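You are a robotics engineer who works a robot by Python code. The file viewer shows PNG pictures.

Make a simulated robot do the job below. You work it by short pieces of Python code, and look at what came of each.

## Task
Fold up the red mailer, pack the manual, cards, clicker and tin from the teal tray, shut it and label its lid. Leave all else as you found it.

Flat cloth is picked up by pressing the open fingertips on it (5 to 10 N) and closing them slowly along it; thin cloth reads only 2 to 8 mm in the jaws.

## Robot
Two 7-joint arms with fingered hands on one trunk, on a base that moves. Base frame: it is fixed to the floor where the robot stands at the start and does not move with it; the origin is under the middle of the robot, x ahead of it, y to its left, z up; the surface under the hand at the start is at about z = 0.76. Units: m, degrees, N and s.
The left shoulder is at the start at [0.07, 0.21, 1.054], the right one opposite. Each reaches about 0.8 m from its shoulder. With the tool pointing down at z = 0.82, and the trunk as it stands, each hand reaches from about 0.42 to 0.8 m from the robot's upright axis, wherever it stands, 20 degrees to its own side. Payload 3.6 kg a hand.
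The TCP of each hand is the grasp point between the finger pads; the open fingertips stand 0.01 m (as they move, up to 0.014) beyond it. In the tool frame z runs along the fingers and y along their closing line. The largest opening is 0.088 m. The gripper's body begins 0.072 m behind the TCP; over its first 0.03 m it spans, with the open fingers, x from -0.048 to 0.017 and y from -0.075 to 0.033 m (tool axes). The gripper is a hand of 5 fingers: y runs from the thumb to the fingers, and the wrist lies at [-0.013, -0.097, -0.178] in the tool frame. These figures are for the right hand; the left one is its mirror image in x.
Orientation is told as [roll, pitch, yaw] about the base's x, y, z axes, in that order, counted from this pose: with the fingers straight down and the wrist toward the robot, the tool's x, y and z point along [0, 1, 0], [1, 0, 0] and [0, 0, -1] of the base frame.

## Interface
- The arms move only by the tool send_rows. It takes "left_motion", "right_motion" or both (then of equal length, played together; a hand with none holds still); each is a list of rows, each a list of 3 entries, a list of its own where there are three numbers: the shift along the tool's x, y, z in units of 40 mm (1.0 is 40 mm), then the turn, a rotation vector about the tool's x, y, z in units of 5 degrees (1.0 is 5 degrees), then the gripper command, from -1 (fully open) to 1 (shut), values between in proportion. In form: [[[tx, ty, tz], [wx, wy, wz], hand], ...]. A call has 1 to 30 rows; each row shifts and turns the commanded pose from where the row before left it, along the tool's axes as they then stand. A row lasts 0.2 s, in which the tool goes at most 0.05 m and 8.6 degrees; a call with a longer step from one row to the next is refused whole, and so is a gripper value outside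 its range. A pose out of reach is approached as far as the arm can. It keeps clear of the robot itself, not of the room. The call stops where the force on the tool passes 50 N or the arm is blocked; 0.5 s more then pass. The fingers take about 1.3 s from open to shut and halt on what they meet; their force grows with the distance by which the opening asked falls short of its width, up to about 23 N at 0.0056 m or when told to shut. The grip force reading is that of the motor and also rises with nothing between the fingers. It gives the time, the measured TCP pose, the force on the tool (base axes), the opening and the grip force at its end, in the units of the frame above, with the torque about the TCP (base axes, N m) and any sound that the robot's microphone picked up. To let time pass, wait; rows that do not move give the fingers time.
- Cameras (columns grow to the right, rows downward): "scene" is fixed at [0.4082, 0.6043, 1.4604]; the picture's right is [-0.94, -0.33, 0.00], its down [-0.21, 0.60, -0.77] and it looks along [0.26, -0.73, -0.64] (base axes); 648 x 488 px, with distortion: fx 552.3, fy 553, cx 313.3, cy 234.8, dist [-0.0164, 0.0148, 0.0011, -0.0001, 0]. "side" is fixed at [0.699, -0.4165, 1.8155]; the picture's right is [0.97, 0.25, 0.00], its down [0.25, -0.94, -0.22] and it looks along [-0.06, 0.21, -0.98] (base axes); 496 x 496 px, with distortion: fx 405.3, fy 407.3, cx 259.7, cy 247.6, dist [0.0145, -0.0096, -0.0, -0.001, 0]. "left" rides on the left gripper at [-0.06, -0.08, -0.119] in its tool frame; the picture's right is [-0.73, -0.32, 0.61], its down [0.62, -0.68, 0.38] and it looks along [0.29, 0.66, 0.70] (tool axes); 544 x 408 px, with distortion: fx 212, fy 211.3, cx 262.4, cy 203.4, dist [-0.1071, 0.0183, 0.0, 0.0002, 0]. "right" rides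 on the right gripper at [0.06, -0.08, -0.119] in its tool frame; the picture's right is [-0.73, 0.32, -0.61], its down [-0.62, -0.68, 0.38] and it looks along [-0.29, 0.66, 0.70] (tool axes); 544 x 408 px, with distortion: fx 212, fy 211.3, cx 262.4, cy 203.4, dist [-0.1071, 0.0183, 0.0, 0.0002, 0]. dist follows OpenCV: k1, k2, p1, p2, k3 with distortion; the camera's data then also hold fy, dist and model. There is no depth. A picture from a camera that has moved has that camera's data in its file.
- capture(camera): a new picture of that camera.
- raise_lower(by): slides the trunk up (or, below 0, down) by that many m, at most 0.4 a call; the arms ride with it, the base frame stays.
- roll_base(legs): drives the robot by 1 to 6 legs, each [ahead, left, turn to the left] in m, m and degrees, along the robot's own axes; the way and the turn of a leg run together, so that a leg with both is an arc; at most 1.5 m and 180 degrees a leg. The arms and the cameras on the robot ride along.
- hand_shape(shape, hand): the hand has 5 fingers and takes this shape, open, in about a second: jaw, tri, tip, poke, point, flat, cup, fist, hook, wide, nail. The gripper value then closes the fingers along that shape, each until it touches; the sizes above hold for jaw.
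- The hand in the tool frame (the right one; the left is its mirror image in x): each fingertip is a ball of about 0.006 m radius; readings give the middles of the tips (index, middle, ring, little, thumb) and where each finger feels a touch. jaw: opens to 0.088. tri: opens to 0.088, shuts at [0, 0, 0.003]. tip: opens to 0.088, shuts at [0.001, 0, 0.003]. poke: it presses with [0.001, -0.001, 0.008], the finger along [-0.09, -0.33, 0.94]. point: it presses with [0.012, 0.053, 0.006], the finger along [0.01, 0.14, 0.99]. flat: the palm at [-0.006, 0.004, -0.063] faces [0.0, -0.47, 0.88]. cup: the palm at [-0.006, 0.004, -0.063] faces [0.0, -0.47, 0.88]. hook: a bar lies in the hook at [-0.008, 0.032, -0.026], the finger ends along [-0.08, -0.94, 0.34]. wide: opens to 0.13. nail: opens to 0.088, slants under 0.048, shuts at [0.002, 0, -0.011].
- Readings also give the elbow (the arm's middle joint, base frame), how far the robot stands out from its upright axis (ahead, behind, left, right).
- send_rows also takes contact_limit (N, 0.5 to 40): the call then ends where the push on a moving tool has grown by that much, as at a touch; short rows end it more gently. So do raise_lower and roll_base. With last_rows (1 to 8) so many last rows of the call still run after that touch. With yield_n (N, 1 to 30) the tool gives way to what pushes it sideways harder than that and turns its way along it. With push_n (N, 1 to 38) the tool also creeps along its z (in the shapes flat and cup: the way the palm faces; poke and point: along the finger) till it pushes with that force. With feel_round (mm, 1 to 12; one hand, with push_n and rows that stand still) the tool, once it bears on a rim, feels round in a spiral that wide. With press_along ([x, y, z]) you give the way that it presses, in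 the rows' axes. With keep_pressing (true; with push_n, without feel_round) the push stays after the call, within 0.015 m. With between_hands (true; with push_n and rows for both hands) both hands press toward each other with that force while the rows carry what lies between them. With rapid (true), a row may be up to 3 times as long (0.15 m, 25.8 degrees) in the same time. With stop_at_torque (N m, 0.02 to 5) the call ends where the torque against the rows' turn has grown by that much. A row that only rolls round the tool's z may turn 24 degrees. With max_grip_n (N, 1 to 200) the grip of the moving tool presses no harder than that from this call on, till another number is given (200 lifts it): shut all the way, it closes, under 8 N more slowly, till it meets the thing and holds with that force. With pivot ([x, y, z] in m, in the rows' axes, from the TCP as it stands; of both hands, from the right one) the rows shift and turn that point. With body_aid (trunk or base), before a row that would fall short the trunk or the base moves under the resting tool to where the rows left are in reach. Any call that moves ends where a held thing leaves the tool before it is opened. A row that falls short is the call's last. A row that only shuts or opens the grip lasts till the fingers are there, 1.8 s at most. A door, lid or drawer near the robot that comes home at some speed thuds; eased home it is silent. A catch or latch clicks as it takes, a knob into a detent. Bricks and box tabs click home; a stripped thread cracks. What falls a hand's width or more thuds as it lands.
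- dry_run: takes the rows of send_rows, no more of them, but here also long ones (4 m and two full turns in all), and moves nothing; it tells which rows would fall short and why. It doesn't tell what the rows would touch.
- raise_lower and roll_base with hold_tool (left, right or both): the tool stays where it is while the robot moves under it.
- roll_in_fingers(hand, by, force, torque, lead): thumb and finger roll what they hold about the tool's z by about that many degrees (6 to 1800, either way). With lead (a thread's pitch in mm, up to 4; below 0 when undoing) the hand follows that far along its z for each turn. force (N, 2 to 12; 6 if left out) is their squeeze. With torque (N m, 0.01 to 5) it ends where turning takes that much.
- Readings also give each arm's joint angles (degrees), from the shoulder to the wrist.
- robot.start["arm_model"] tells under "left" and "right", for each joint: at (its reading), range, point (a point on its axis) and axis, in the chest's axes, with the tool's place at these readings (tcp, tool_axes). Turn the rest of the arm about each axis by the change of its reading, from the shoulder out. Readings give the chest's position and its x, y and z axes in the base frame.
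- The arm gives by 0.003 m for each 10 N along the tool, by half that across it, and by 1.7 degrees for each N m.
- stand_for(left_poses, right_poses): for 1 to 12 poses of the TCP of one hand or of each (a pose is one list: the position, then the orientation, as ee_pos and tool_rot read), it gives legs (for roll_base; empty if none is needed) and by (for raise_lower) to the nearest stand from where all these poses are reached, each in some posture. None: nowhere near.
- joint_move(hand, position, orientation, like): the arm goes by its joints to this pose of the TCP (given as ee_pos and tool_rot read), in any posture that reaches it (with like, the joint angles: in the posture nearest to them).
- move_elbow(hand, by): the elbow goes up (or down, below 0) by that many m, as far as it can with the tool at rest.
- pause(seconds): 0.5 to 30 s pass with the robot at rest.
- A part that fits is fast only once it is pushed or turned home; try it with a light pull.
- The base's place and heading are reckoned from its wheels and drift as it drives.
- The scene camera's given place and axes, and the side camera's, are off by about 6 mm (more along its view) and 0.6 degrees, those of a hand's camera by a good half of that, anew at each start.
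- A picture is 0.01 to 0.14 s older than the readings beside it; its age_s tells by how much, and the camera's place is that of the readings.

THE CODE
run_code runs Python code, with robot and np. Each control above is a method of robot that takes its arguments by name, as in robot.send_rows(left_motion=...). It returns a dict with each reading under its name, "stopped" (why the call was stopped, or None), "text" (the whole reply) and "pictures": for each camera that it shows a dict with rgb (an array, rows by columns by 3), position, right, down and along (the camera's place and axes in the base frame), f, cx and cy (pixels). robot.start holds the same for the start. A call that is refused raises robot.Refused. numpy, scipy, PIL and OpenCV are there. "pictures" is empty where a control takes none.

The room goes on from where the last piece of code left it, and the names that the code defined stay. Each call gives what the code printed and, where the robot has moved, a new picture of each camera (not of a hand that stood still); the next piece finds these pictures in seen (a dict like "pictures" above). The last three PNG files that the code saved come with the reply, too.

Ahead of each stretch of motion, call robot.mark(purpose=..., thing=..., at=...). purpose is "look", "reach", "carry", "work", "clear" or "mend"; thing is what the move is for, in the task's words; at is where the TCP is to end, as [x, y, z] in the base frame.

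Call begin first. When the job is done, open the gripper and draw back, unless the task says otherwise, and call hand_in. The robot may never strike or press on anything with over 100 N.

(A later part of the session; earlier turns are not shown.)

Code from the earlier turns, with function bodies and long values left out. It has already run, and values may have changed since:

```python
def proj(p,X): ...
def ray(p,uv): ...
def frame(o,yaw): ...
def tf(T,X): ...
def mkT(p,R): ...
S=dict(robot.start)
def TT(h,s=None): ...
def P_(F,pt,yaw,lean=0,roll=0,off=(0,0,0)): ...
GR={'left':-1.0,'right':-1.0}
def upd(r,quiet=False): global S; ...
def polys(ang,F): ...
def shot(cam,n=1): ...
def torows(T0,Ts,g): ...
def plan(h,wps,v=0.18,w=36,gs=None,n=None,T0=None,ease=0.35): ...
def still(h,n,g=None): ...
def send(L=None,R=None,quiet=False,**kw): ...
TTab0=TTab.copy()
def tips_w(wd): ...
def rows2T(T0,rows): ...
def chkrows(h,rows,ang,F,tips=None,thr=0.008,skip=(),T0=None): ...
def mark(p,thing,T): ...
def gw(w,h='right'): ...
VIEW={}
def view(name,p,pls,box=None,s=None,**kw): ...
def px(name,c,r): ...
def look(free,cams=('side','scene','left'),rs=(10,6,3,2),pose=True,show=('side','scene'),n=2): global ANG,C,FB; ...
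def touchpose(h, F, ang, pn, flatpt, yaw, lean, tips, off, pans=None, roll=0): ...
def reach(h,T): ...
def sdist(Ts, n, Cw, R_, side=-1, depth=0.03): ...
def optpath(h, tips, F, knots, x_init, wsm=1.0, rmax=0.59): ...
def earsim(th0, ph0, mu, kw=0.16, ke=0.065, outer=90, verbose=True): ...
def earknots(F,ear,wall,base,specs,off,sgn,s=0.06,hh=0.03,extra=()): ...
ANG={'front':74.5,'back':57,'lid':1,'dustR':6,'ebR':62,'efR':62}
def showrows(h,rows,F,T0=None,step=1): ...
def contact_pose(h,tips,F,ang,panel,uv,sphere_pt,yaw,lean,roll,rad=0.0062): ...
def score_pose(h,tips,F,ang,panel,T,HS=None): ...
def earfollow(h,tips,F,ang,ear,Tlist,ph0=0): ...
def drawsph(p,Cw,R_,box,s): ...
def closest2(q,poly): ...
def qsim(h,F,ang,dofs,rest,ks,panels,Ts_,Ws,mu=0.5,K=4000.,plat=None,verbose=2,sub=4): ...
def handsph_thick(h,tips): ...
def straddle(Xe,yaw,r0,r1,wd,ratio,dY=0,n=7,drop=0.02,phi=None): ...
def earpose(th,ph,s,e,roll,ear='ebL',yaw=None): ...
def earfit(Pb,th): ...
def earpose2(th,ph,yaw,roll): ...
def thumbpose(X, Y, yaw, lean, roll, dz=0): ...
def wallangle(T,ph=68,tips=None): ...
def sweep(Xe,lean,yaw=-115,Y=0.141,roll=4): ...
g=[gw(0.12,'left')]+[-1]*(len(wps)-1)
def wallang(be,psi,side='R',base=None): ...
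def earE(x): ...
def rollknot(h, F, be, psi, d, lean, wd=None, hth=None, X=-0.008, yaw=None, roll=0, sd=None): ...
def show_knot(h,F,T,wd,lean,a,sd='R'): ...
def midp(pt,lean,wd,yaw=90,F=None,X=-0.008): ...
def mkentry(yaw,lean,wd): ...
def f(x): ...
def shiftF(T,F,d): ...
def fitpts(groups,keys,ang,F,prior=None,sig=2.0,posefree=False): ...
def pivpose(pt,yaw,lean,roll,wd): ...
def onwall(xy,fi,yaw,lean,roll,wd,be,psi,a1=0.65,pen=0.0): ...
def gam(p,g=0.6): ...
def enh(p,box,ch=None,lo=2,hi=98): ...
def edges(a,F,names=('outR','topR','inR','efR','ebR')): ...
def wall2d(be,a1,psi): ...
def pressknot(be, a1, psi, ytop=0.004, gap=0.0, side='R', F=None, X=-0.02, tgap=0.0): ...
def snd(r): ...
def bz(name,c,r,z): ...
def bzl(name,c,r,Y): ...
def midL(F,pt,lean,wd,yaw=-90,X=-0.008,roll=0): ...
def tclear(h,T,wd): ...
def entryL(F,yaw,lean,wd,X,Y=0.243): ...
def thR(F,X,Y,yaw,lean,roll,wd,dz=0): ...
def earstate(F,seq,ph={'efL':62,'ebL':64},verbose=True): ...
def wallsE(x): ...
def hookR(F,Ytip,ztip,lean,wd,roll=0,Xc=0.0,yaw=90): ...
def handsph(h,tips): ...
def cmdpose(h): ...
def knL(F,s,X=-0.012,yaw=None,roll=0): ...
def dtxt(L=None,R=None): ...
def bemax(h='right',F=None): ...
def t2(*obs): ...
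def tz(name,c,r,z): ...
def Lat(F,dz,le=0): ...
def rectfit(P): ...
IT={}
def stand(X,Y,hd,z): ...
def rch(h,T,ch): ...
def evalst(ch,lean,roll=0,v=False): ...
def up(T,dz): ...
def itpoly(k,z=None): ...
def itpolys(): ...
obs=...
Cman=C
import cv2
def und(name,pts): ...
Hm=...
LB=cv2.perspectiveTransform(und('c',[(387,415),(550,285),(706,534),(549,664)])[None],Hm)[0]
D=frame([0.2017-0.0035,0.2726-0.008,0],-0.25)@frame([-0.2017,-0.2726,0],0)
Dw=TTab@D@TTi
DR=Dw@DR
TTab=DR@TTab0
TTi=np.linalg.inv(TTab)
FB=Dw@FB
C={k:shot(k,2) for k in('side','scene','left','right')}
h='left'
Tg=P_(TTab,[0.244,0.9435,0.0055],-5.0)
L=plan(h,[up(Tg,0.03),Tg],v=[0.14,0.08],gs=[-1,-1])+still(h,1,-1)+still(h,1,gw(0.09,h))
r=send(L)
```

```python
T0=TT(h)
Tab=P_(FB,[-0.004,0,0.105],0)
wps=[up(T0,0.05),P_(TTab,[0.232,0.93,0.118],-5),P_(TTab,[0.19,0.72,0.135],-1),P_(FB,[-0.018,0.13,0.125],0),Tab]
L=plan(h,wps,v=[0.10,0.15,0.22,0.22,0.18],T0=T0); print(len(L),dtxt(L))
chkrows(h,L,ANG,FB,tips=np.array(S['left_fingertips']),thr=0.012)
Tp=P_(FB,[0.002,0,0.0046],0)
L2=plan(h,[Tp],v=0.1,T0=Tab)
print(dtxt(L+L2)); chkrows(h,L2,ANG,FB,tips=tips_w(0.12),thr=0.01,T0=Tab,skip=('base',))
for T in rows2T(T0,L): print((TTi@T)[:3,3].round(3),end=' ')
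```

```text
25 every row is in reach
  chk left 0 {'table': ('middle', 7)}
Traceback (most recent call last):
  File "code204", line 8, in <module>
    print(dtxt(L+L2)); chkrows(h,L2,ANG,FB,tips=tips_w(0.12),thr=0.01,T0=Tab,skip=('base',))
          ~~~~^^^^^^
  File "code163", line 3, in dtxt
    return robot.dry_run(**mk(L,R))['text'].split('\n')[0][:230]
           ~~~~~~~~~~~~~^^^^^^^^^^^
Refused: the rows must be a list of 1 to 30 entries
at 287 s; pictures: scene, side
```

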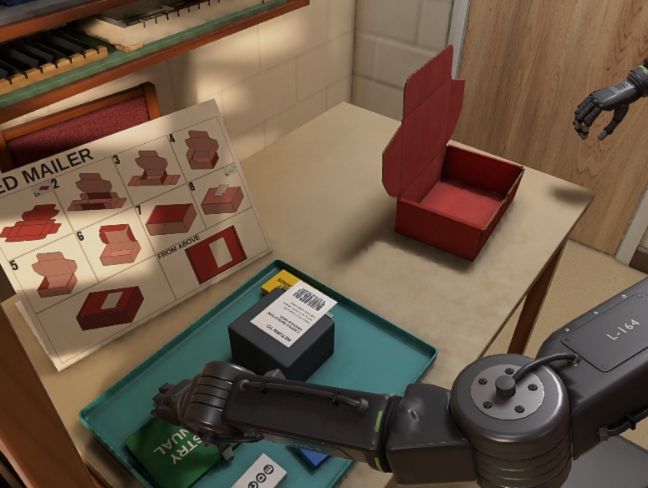

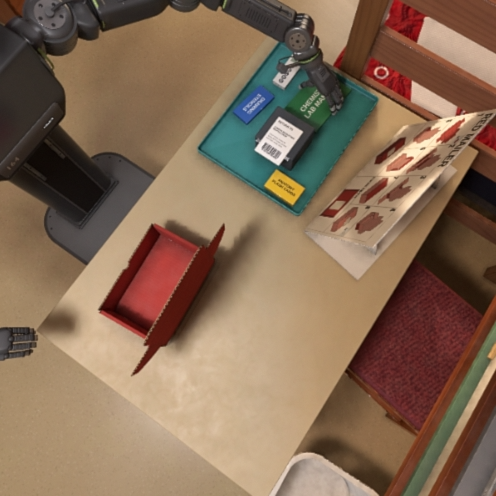

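```python
L2c=torows(Tab,[up(Tp,0.05),Tp],GR[h])
print(dtxt(L+L2c)); chkrows(h,L2,ANG,FB,tips=tips_w(0.12),thr=0.01,T0=Tab,skip=('base',))
for T in rows2T(T0,L): print((TTi@T)[:3,3].round(3),end=' ')
```

```text
every row is in reach
  chk left 4 {'back': ('middle', 10)}
  chk left 5 {'back': ('middle', 8)}
  chk left 6 {'back': ('middle', 7), 'table': ('middle', 8)}
[0.243 0.943 0.011] [0.243 0.943 0.024] [0.243 0.943 0.043] [0.243 0.943 0.064] [0.239 0.939 0.095] [0.233 0.931 0.117] [0.226 0.915 0.123] [0.217 0.883 0.128] [0.209 0.84  0.131] [0.201 0.793 0.133] [0.194 0.747 0.135] [0.188 0.707 0.135] [0.183 0.667 0.135] [0.178 0.627 0.134] [0.173 0.587 0.134] [0.168 0.546 0.133] [0.166 0.507 0.131] [0.165 0.469 0.13 ] [0.166 0.432 0.129] [0.17  0.398 0.127] [0.175 0.365 0.124] [0.18  0.334 0.119] [0.187 0.304 0.114] [0.193 0.28  0.109] [0.196 0.272 0.107]
at 287 s; pictures: scene, side
```

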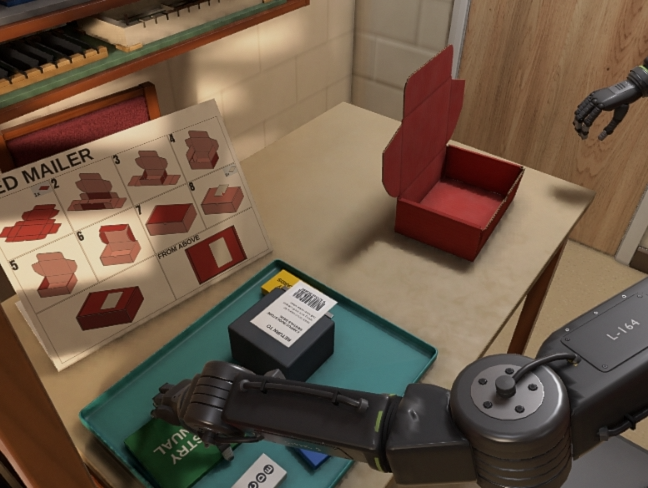

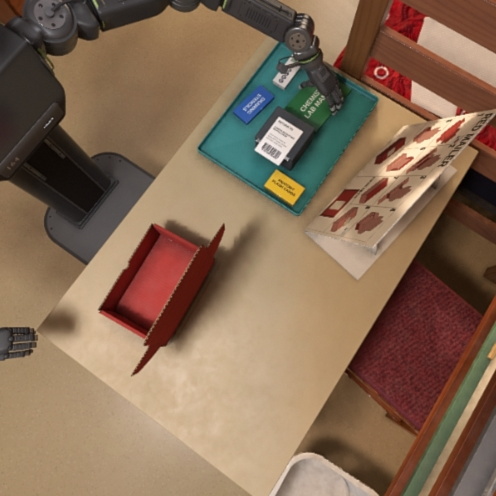

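```python
mark('carry','manual',Tp)
r=send(L); snd(r)
C={k:shot(k,2) for k in('side','scene','left','right')}
def heldpoly(T,sx,sy,ztop_below):  # rectangle under TCP in tool frame
    return tf(T,np.array([[-sy/2,-sx/2,ztop_below],[sy/2,-sx/2,ztop_below],[sy/2,sx/2,ztop_below],[-sy/2,sx/2,ztop_below]]))
view('a',C['left'],list(polys(ANG,FB).values())+[heldpoly(TT(h),0.110,0.166,-0.0075)],box=(0,0,544,408))
view('b',C['right'],list(polys(ANG,FB).values())+[heldpoly(TT(h),0.110,0.166,-0.0075)])
```

```text
t 288.4 stopped stopped in row 7 (left hand): the held thing left the tool; the commanded pose is now the measured one
   left_ee_pos: [0.6938, 0.2544, 0.841]
   left_tool_rot: [-0.1, 0.2, -25.2]
   left_force: [0.3, 0.2, 0.1]
   left_torque: [0.03, 0.01, -0.04]
   left_width: 0.0791
   left_grasp_force: 21.6
   left_joint angles: [67.9, 76.0, -74.3, 64.7, 101.7, -47.7, -23.2]
   right_force: [-0.4, -0.2, 0.7]
   left joints allow a turn about the tool's z of: [30.0, -120.0]
   stops so far: 1, the hardest at 53 N
   stopped in row 7 (left hand): the held thing left the tool; the commanded pose is now the measured one
SOUND: []
at 289 s; pictures: scene, left, side, a.png, b.png
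```

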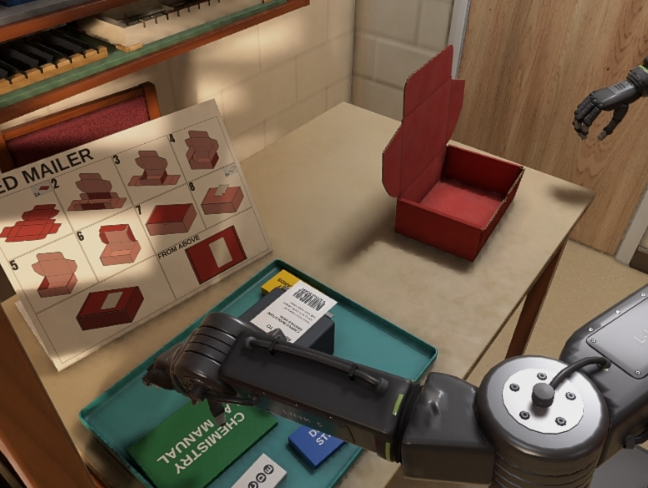

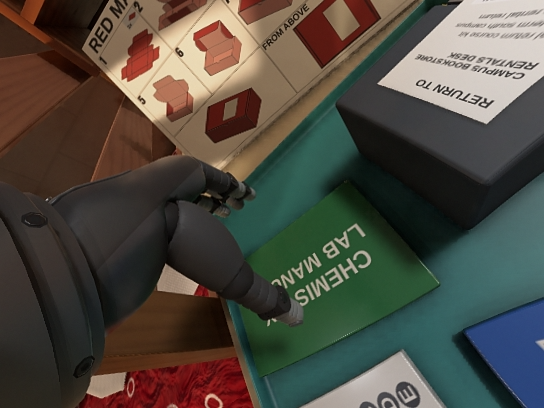

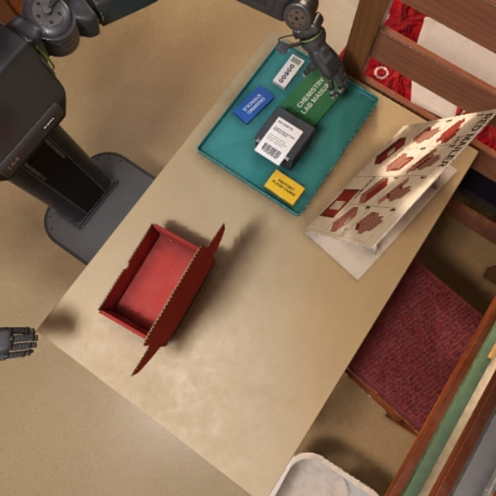

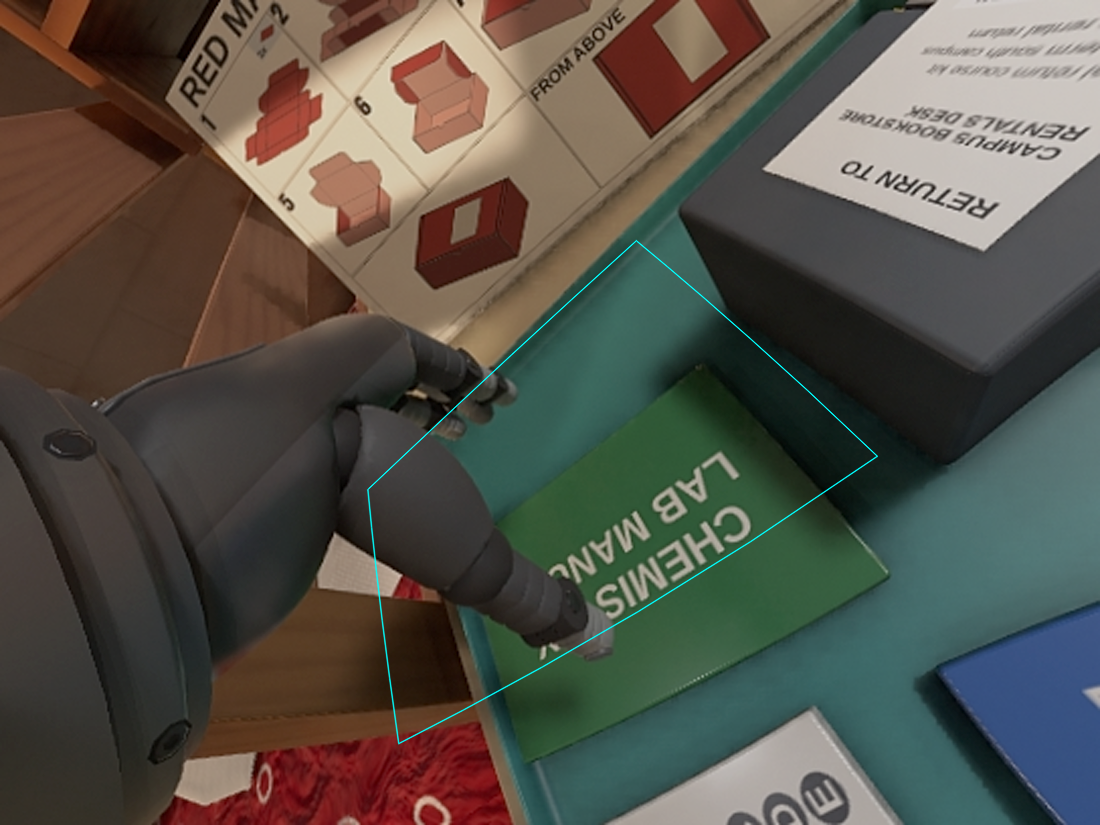

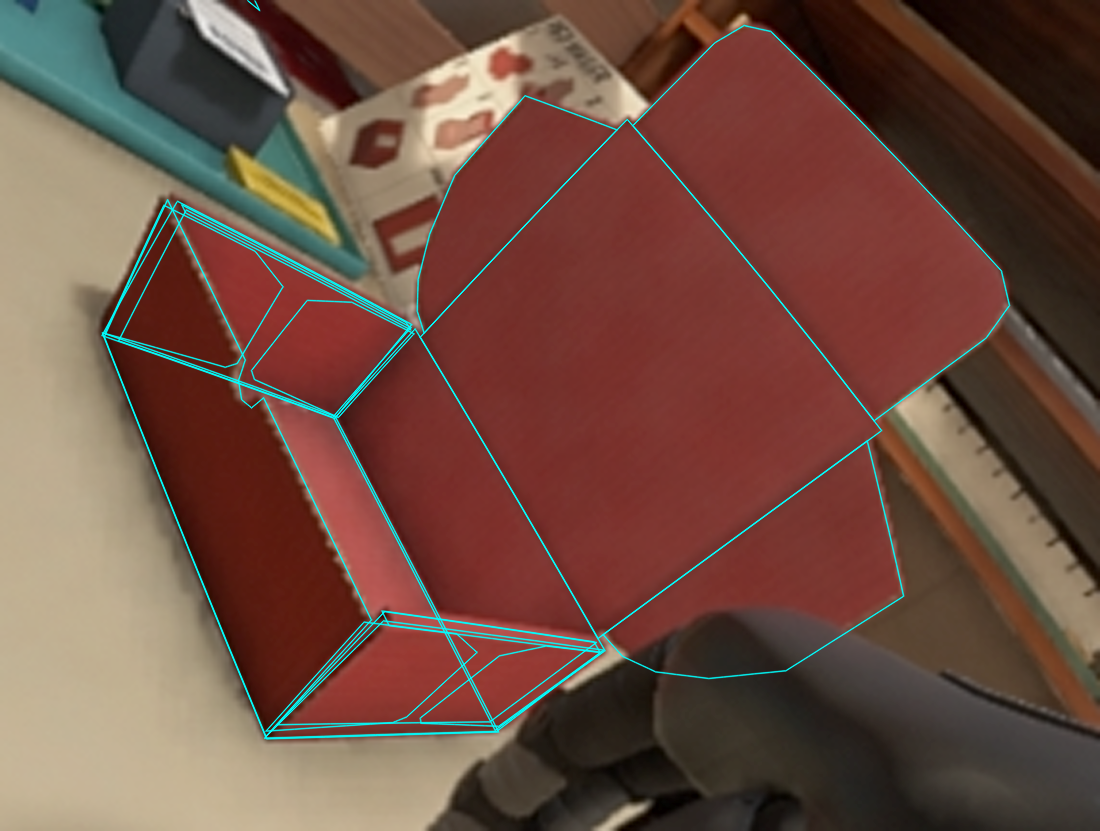

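```python
view('a',C['left'],itpolys(),box=(230,160,460,400))
view('b',C['scene'],itpolys(),box=(110,370,300,488))
print(S['left_fingertips'])
# thumb slant from earlier open picture
p=Cman['left']; Tt=None
def tool_plane(p,uv,T,x0=0):
    d=ray(p,np.array(uv,float))[0]; Ti=np.linalg.inv(T); o=tf(Ti,p['position']); dd=Ti[:3,:3]@d; return o+dd*(x0-o[0])/dd[0]
for uv in [(170,240),(235,283),(270,320),(296,338),(271,316),(294,356),(281,303),(296,316)]: print(uv,tool_plane(C['left'],uv,TT('left')).round(4))
```

```text
[[-0.0049, 0.046, 0.0041], [0.0103, 0.0483, 0.0032], [0.0232, 0.0509, -0.0005], [0.0348, 0.0491, -0.0169], [0.0002, -0.0415, 0.0032]]
(170, 240) [ 0.     -0.0253 -0.0766]
(235, 283) [-0.     -0.0394 -0.0443]
(270, 320) [ 0.     -0.0566 -0.027 ]
(296, 338) [ 0.     -0.0662 -0.0101]
(271, 316) [ 0.     -0.0547 -0.025 ]
(294, 356) [ 0.     -0.0737 -0.0182]
(281, 303) [ 0.     -0.0475 -0.0112]
(296, 316) [ 0.     -0.0548 -0.0007]
at 289 s; pictures: a.png, b.png
```

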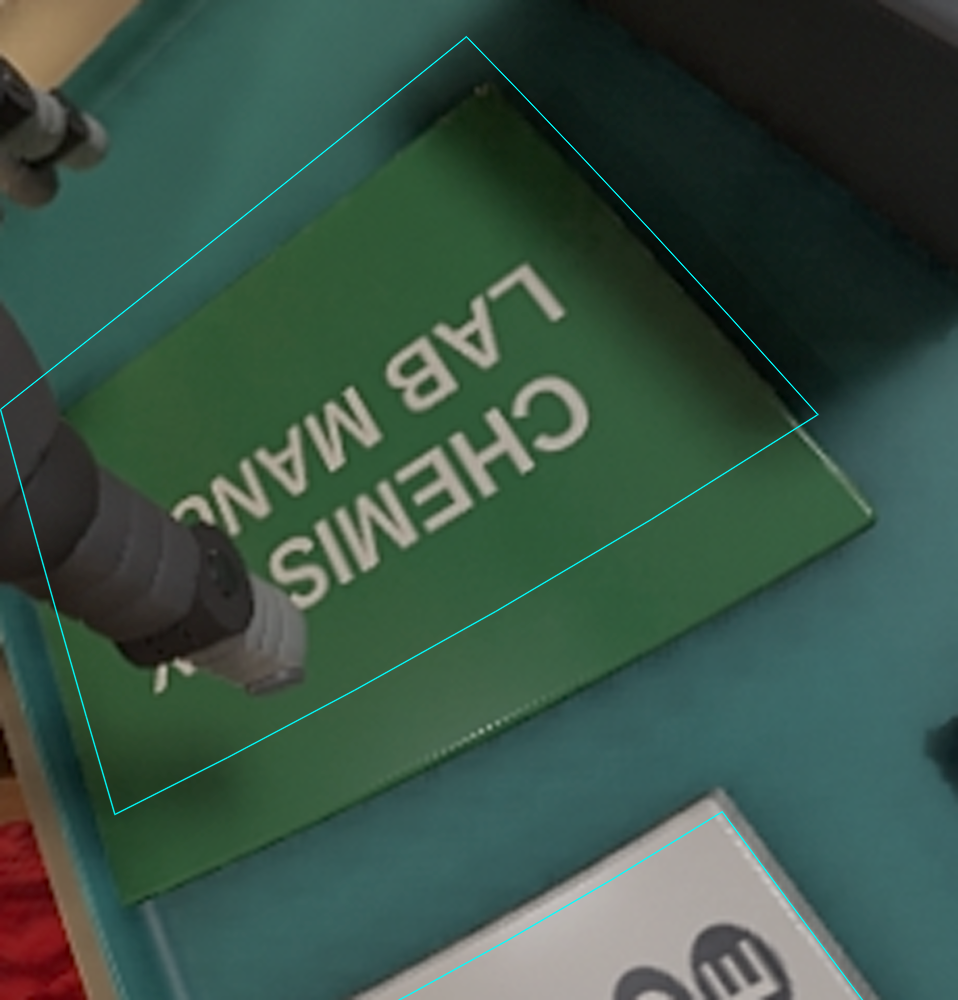

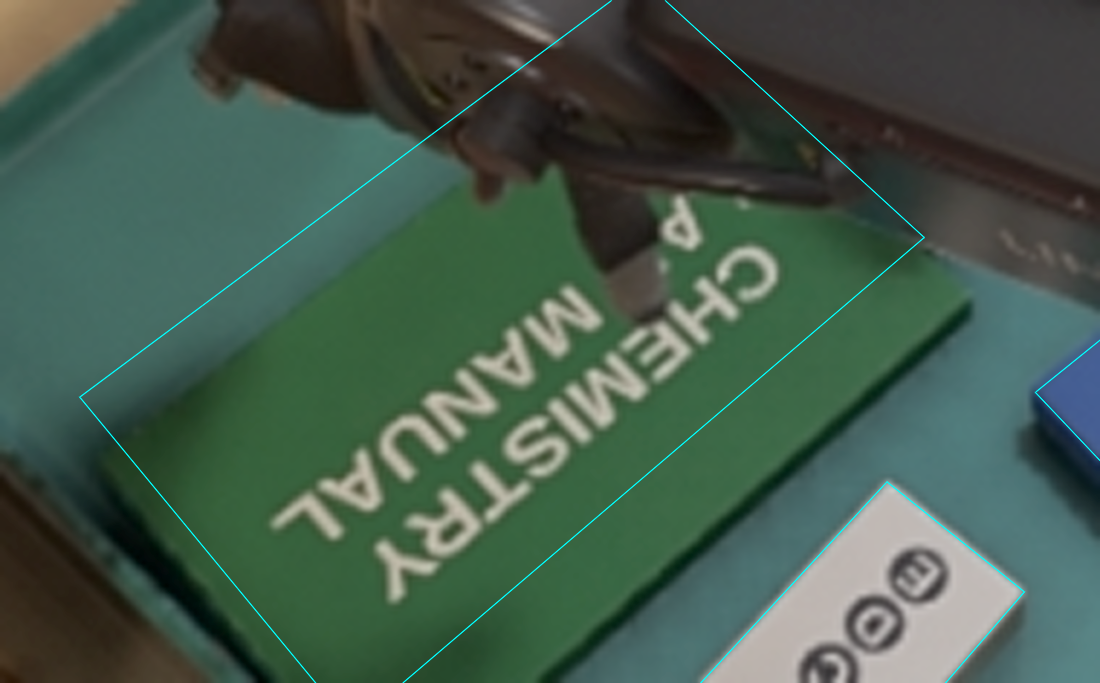

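```python
print(t2(('a',875,520),('b',971,300)))
P=[tz('a',875,520,0.014),tz('a',487,88,0.014),tz('b',100,455,0.014),tz('a',127,903,0.014)]
print(P,rectfit(P))
X=tf(TTab,tz('b',971,300,0.014))
for dz in (0.008,0.010,0.012,0.014): print(dz,(proj(C['scene'],X-[0,0,dz])-proj(C['scene'],X))*VIEW['b'][2])
print(t2(('a',720,790),('b',888,481)))
g=C['scene'].copy(); g['rgb']=gam(C['scene']['rgb'],0.6) if gam.__code__.co_argcount>1 else gam(C['scene']['rgb'])
view('c',g,[itpoly('tin')],box=(235,405,305,465),s=14)
```

```text
(array([0.1628, 0.872 , 0.0112]), array([[ 1.8,  0.1],
       [-0.7,  0.1]]))
[array([0.1634, 0.873 , 0.014 ]), array([0.2761, 0.8633, 0.014 ]), array([0.2904, 1.0287, 0.014 ]), array([0.1792, 1.0391, 0.014 ])] (array([0.2273, 0.951 ]), np.float64(-5.2), np.float64(0.1124), np.float64(0.1664))
0.008 [ 1.4056 18.3118]
0.01 [ 1.7541 22.8517]
0.012 [ 2.1014 27.3764]
0.014 [ 2.4476 31.8862]
(array([0.1448, 0.9194, 0.015 ]), array([[ 0.8,  0.3],
       [-0.4,  0. ]]))
Traceback (most recent call last):
  File "code208", line 7, in <module>
    g=C['scene'].copy(); g['rgb']=gam(C['scene']['rgb'],0.6) if gam.__code__.co_argcount>1 else gam(C['scene']['rgb'])
                                  ~~~^^^^^^^^^^^^^^^^^^^^^^^
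  File "code125", line 3, in gam
    q=dict(p); q['rgb']=(255*(p['rgb']/255.)**g).astype(np.uint8); return q
ValueError: dictionary update sequence element #0 has length 648; 2 is required
at 289 s; pictures: none, as the robot has not moved
```

```python
IT['manual']=(np.array([0.2273,0.950]),-5.2,0.111,0.1664,0.0135)
sc=shot('scene',6); g=gam(sc,0.6)
view('c',g,[itpoly('tin')],box=(235,405,305,465),s=14)
view('b',g,[itpoly('tin')],box=(115,430,195,488),s=13)
```

```text
at 289 s; pictures: c.png, b.png
```

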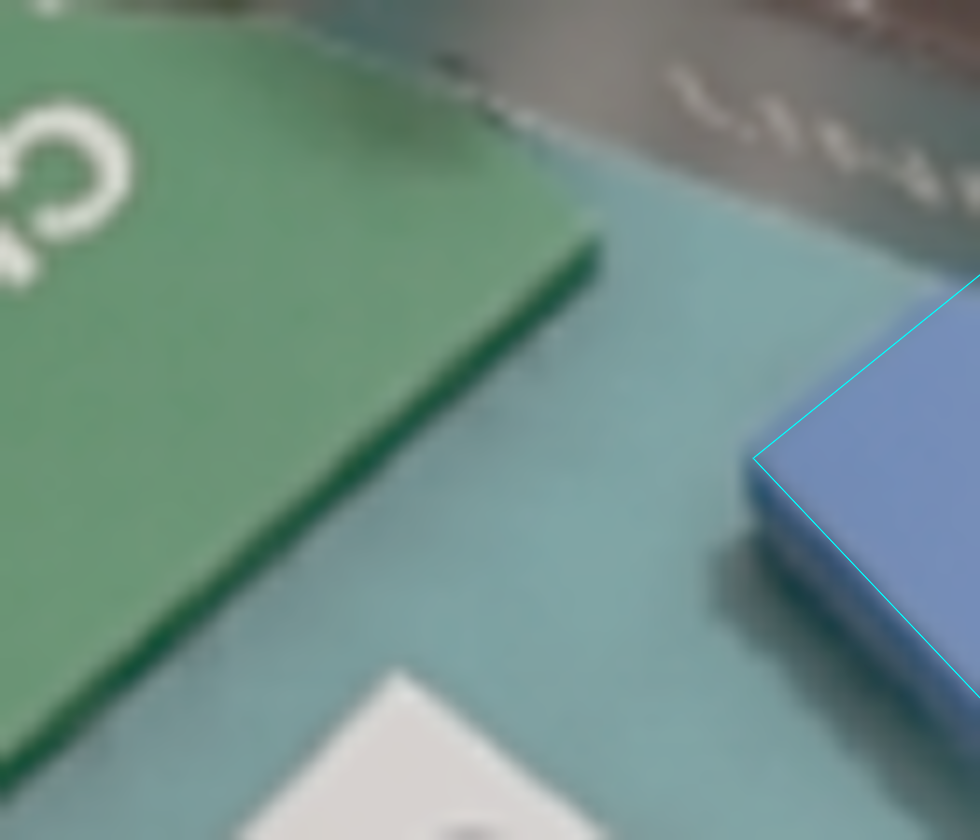

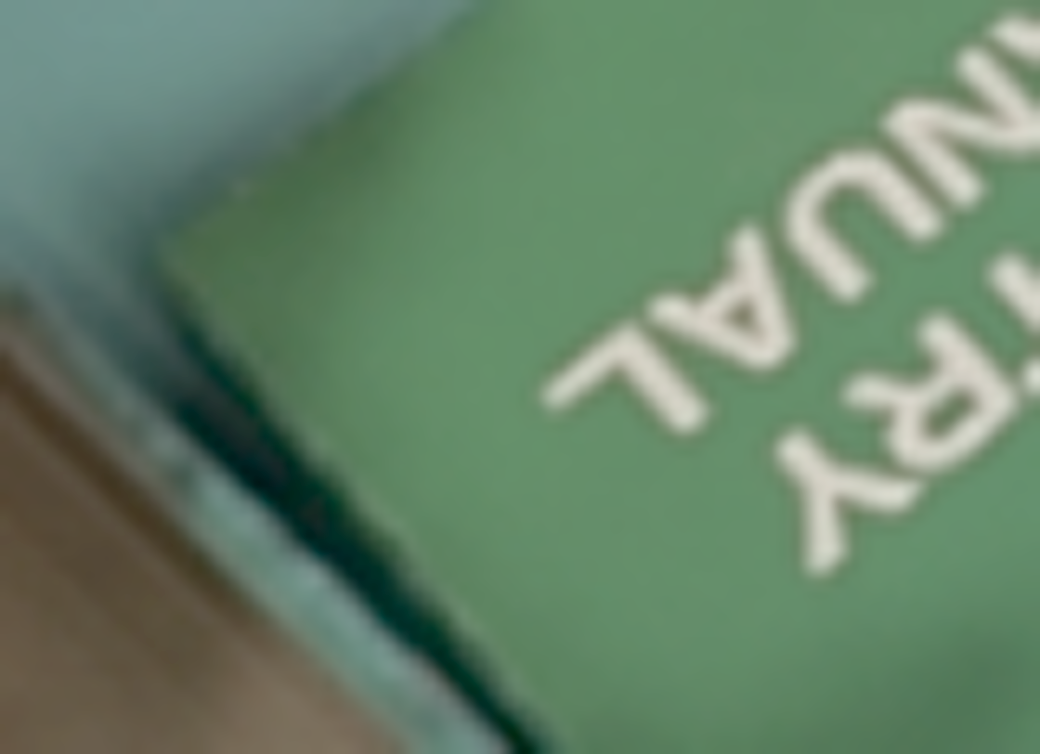

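```python
lf=shot('left',4); sd=shot('side',6)
view('a',gam(lf,0.6),[itpoly('manual')],box=(225,290,325,400),s=9)
view('b',gam(sd,0.8),[itpoly('manual')],box=(270,45,370,135),s=10)
view('c',g,[itpoly('manual')],box=(115,395,290,488),s=6.2)
```

```text
at 289 s; pictures: a.png, b.png, c.png
```

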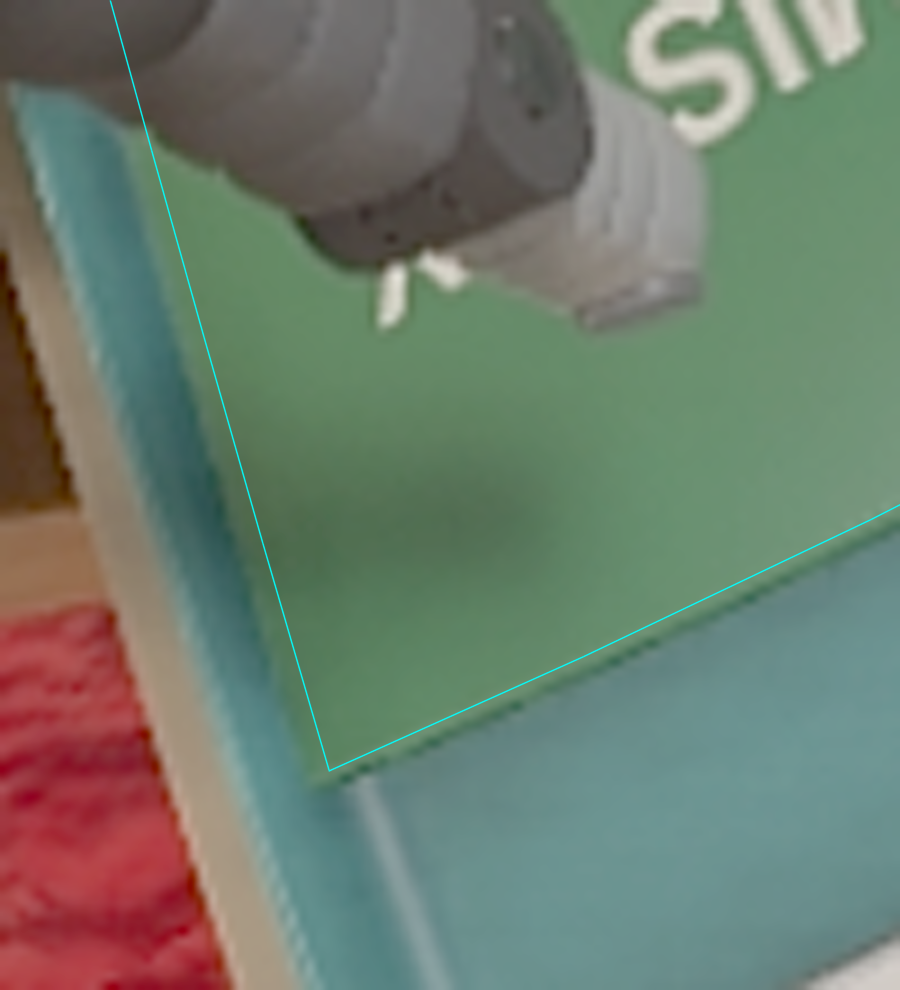

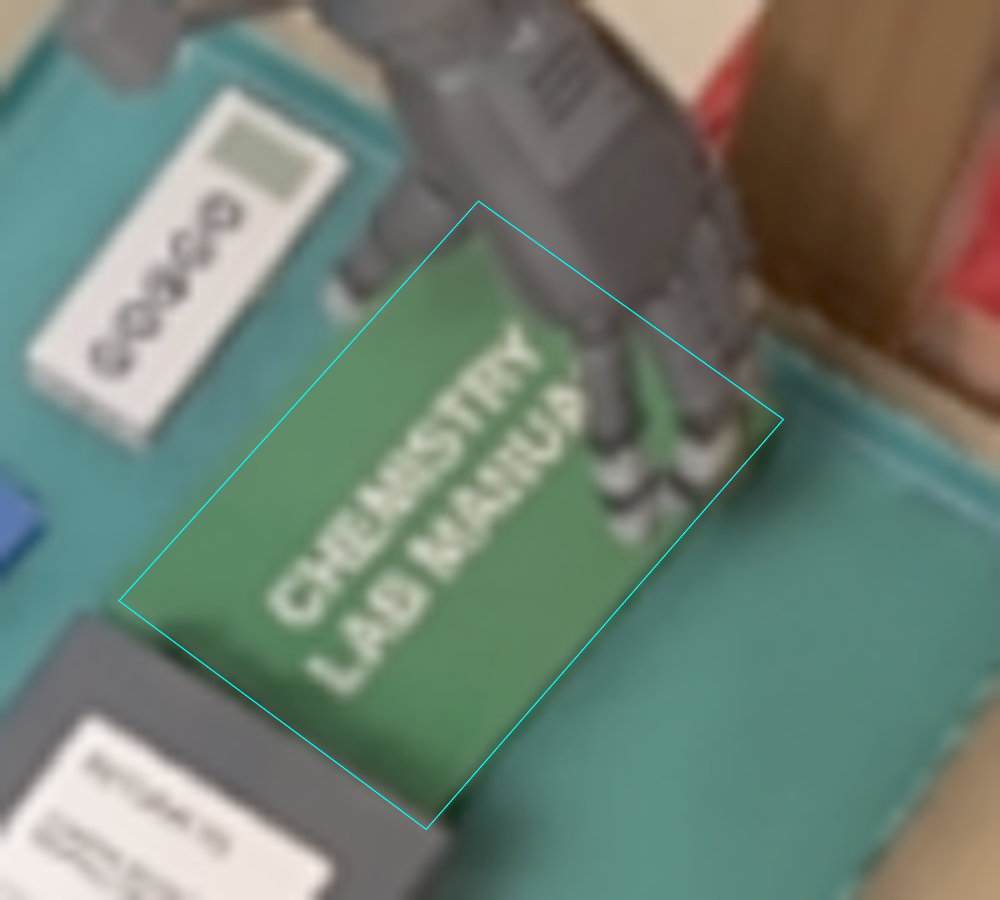

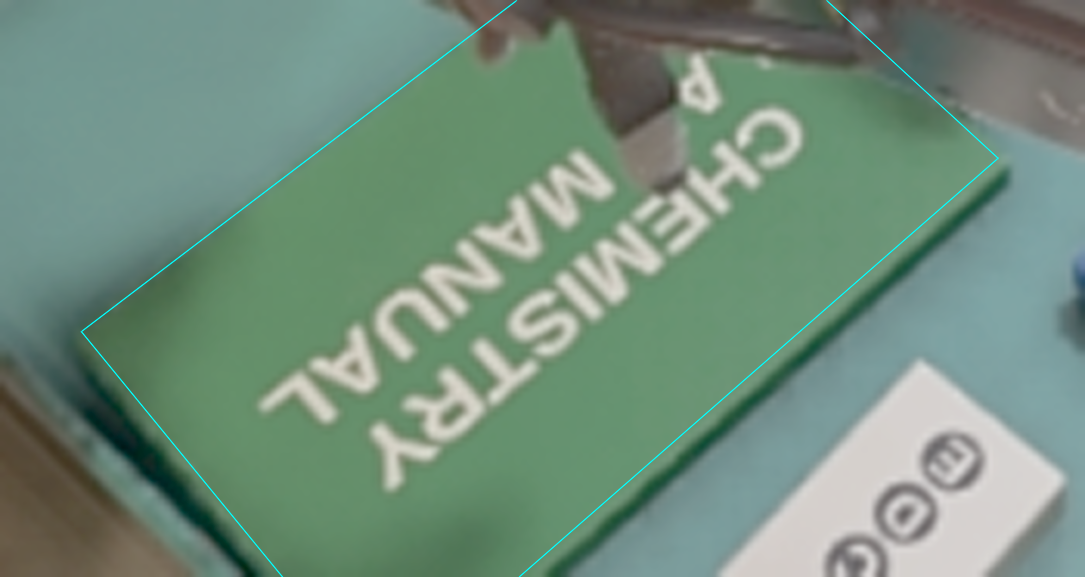

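```python
IT['manual']=(np.array([0.2262,0.9505]),-5.2,0.111,0.1664,0.0135)
Tg=P_(TTab,[0.2262,0.9485,0.0033],-5.2,1.8)
mark('mend','manual',Tg)
T0=TT(h); go=gw(0.124,h)
L=plan(h,[P_(TTab,[0.229,0.948,0.05],-5.2,1.4),up(Tg,0.02),Tg],v=[0.06,0.08,0.05],gs=[go,go,go],T0=T0)
for i in range(len(L)): L[i][2]=go
L+=still(h,1,go)+still(h,1,gw(0.085,h))
print(len(L),dtxt(L))
r=send(L,max_grip_n=15); snd(r); print(S['left_fingertips'])
print(tf(TTi@TT(h),np.array(S['left_fingertips'])).round(4))
print([None if t is None else tf(TTi@TT(h),np.array(t)).round(4).tolist() for t in r['left_touch']])
lf=shot('left',3); view('a',gam(lf,0.6),[itpoly('manual')],box=(170,110,450,390),s=3.6)
```

```text
11 every row is in reach
t 292.5 stopped None
   left_ee_pos: [0.6812, 0.2674, 0.7663]
   left_tool_rot: [0.1, -2.3, -25.3]
   left_force: [-0.7, 0.6, 3.8]
   left_mean force: [0.0, 0.05, 2.36]
   left_torque: [0.01, 0.0, -0.02]
   left_width: 0.1125
   left_grasp_force: 15.1
   left_touch: [[-0.0049, 0.0578, -0.0045], [0.0092, 0.0584, -0.0048], [0.0235, 0.0586, -0.0049], -, [0.0003, -0.0577, -0.0089]]
   left_joint angles: [55.4, 74.8, -73.9, 61.5, 112.6, -34.9, -34.1]
   right_force: [-0.9, 0.1, 0.3]
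   left joints allow a turn about the tool's z of: [30.0, 0.0]
   stops so far: 1, the hardest at 53 N
SOUND: []
[[-0.0049, 0.0623, -0.0045], [0.0086, 0.0621, -0.0059], [0.0226, 0.0624, -0.0065], [0.0361, 0.055, -0.0221], [-0.0014, -0.0619, -0.0065]]
[[0.2866 0.9382 0.0128]
 [0.2875 0.9517 0.0142]
 [0.2891 0.9656 0.0148]
 [0.2823 0.9797 0.0302]
 [0.1632 0.9529 0.0098]]
[[0.2821, 0.9386, 0.0126], [0.2839, 0.9526, 0.013], [0.2854, 0.9668, 0.0131], None, [0.1674, 0.9542, 0.0124]]
at 292 s; pictures: scene, left, side, a.png
```

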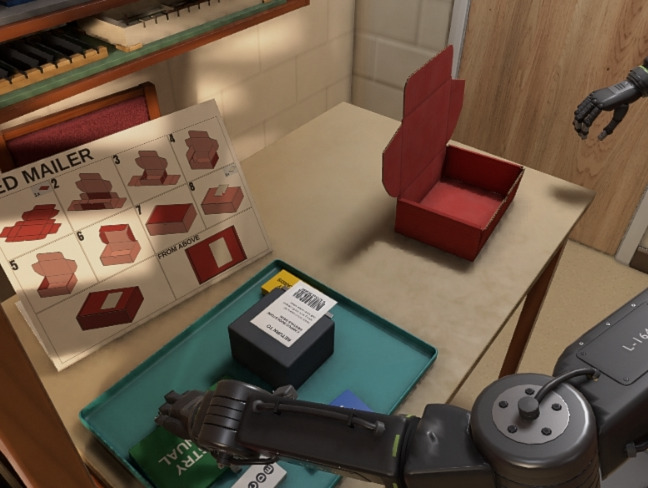

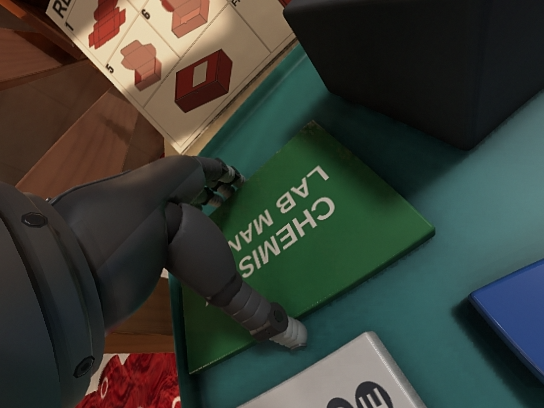

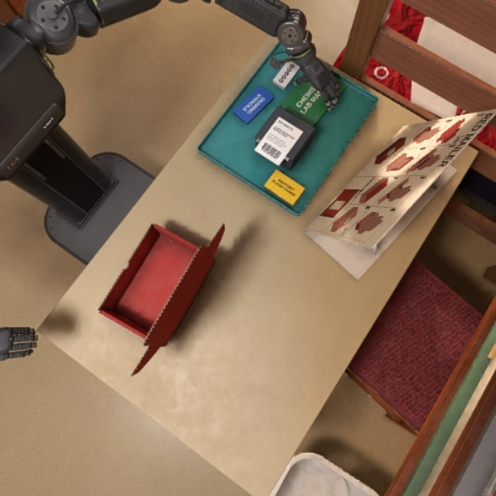

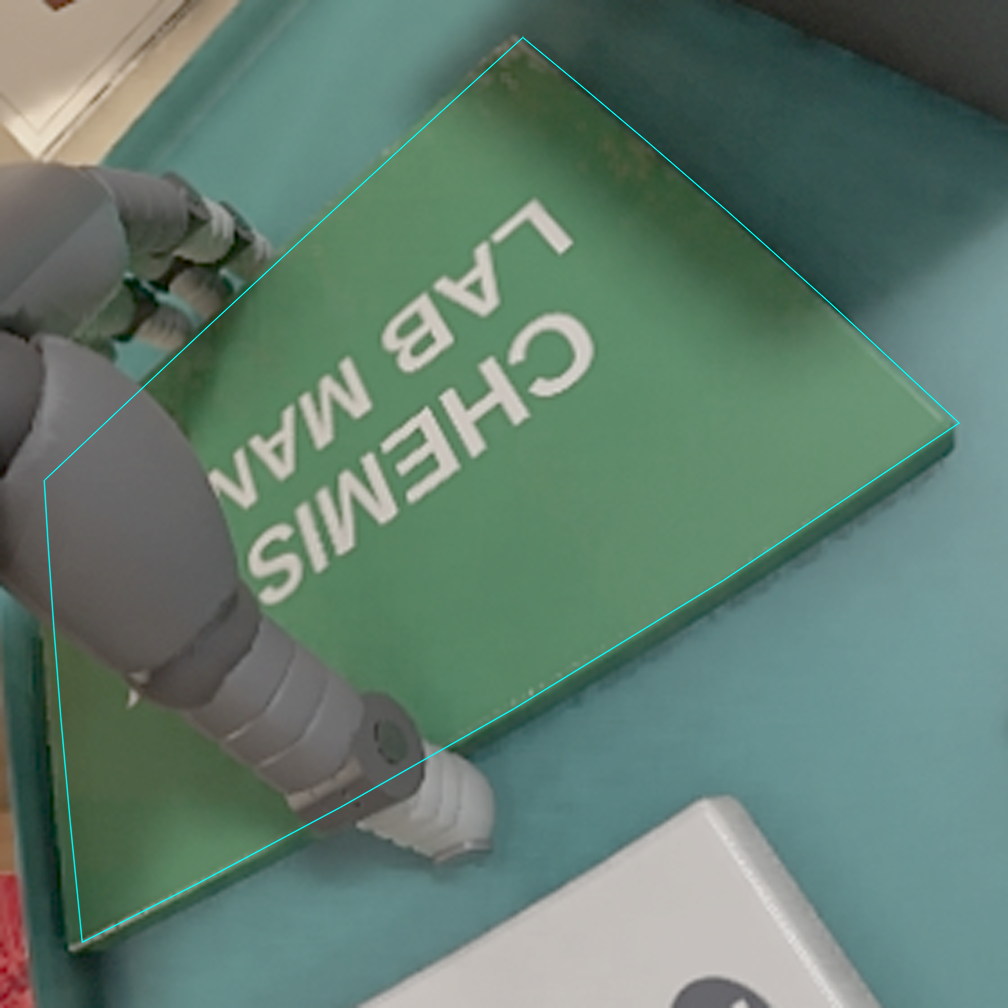

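```python
T0,dl=cmdpose(h); print(dl,(TTi@T0)[:3,3])
Tg=P_(TTab,[0.2255,0.9485,0.0012],-5.2,0.7)
go=gw(0.121,h)
L=still(h,1,go)+torows(T0,[mkT((T0[:3,3]+Tg[:3,3])/2,Tg[:3,:3]),Tg],go)+still(h,1,go)+still(h,1,gw(0.085,h))
r=send(L,max_grip_n=15); snd(r); print(S['left_fingertips'])
print(tf(TTi@TT(h),np.array(S['left_fingertips'])).round(4),(TTi@TT(h))[:3,3])
print([None if t is None else tf(TTi@TT(h),np.array(t)).round(4).tolist() for t in r['left_touch']])
```

```text
[ 0.0002  0.0002 -0.0019] [0.2253 0.9489 0.0039]
t 295.0 stopped None
   left_ee_pos: [0.6794, 0.2692, 0.7662]
   left_tool_rot: [0.2, -0.2, -25.4]
   left_force: [-2.2, 3.2, 9.2]
   left_mean force: [0.55, 0.09, 4.75]
   left_torque: [0.1, 0.33, -0.14]
   left_width: 0.1089
   left_grasp_force: 7.4
   left_touch: [[-0.0056, 0.0558, -0.0071], [0.0086, 0.0585, -0.0016], [0.0225, 0.0566, -0.0076], -, [-0.0018, -0.0582, -0.0079]]
   left_joint angles: [56.8, 73.8, -74.3, 59.9, 110.6, -37.7, -32.9]
   right_force: [0.8, 0.1, 0.3]
   left joints allow a turn about the tool's z of: [30.0, -10.0]
   stops so far: 1, the hardest at 53 N
SOUND: []
[[-0.0049, 0.0618, -0.0042], [0.0102, 0.0596, -0.0032], [0.0238, 0.06, -0.0039], [0.0363, 0.0523, -0.0185], [-0.0024, -0.062, -0.0058]]
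[[0.284  0.9392 0.0101]
 [0.2832 0.9544 0.0091]
 [0.2848 0.9679 0.0099]
 [0.2782 0.981  0.0245]
 [0.1609 0.953  0.0113]] [0.2229 0.9497 0.0057]
[[0.2779, 0.939, 0.013], [0.2819, 0.9529, 0.0075], [0.2813, 0.9669, 0.0136], None, [0.1647, 0.9533, 0.0134]]
at 295 s; pictures: scene, left, side
```

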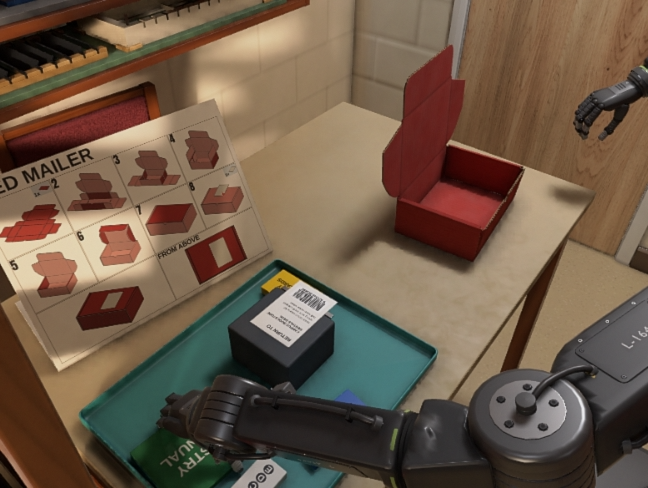

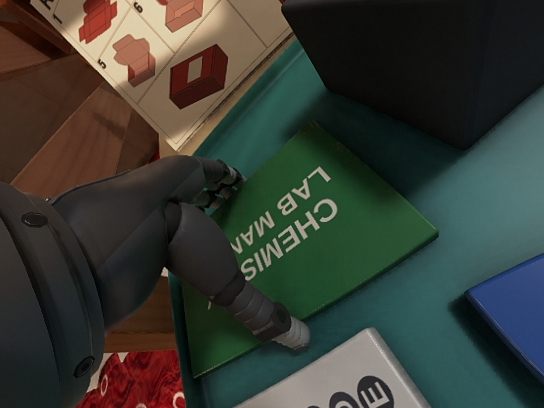

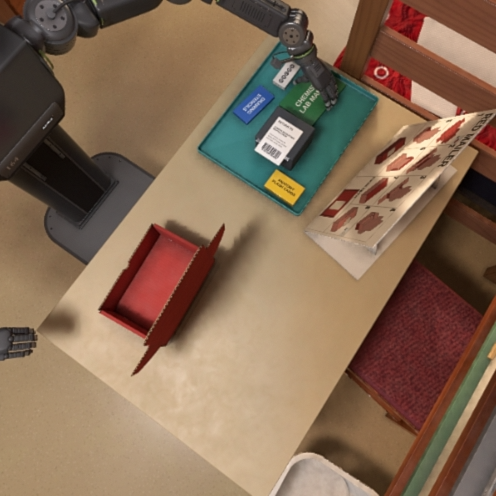

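```python
T0,dl=cmdpose(h); print(dl)
Tm=TT(h)
Tl=mkT(Tm[:3,3]+[0,0,0.010],T0[:3,:3])
Ts=[mkT(T0[:3,3]*(1-u)+Tm[:3,3]*u,T0[:3,:3]) for u in (0.5,1)]+[up(mkT(Tm[:3,3],T0[:3,:3]),z) for z in (0.002,0.005,0.008,0.010,0.010,0.010)]
mark('carry','manual',Tp)
r=send(torows(T0,Ts,gw(0.08,h)),max_grip_n=15); snd(r); print(S['left_fingertips'])
print(tf(TTi@TT(h),np.array(S['left_fingertips'])).round(4),(TTi@TT(h))[:3,3])
print([None if t is None else tf(TTi@TT(h),np.array(t)).round(4).tolist() for t in r.get('left_touch',[])])
```

```text
[ 0.002  -0.0024 -0.0035]
t 297.3 stopped None
   left_ee_pos: [0.6799, 0.2677, 0.7804]
   left_tool_rot: [0.2, -0.5, -25.3]
   left_force: [1.6, 0.2, 8.1]
   left_mean force: [0.92, -0.3, 7.09]
   left_torque: [0.06, 0.14, 0.0]
   left_width: 0.0859
   left_grasp_force: 5.7
   left_touch: [[-0.0053, 0.0428, 0.0073], [0.0089, 0.0429, 0.0068], -, -, [-0.0023, -0.0529, 0.006]]
   left_joint angles: [57.8, 75.4, -73.9, 62.0, 109.3, -38.6, -31.1]
   right_force: [-0.5, -0.5, -0.2]
   left joints allow a turn about the tool's z of: [30.0, -10.0]
   stops so far: 1, the hardest at 53 N
SOUND: []
[[-0.0054, 0.0452, 0.0033], [0.0088, 0.0447, 0.0033], [0.023, 0.0486, 0.0008], [0.036, 0.0403, -0.0126], [0.0005, -0.0495, 0.0012]]
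[[0.2684 0.9391 0.017 ]
 [0.2692 0.9532 0.017 ]
 [0.2743 0.967  0.0196]
 [0.2671 0.9807 0.033 ]
 [0.1746 0.9535 0.0183]] [0.2239 0.9485 0.0199]
[[0.2661, 0.9394, 0.013], [0.2675, 0.9535, 0.0135], None, None, [0.171, 0.951, 0.0134]]
at 297 s; pictures: scene, left, side
```

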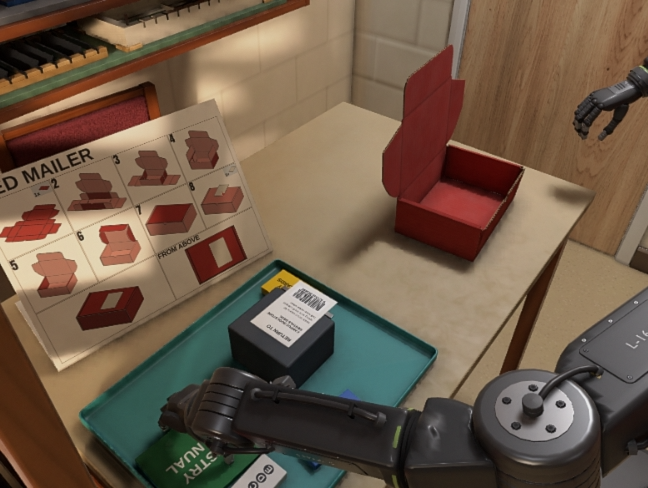

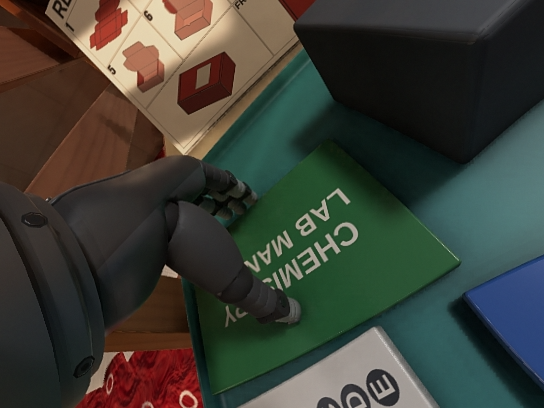

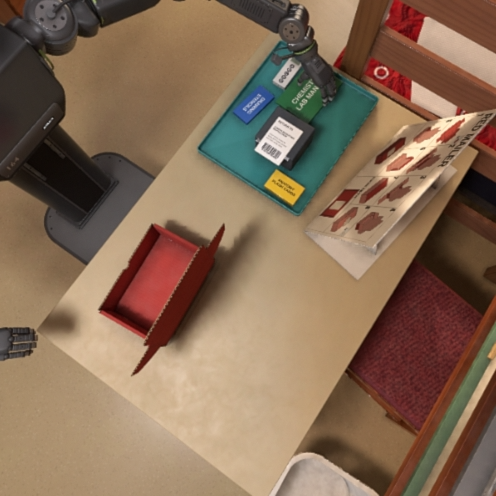

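```python
lf=shot('left',4); sd=shot('side',4); sc=shot('scene',4)
view('a',gam(lf,0.7),itpolys(),box=(180,110,544,408),s=3)
view('b',gam(sd,0.8),itpolys(),box=(215,35,390,190),s=6)
view('c',gam(sc,0.7),itpolys(),box=(70,350,400,488),s=3.3)
```

```text
at 297 s; pictures: a.png, b.png, c.png
```

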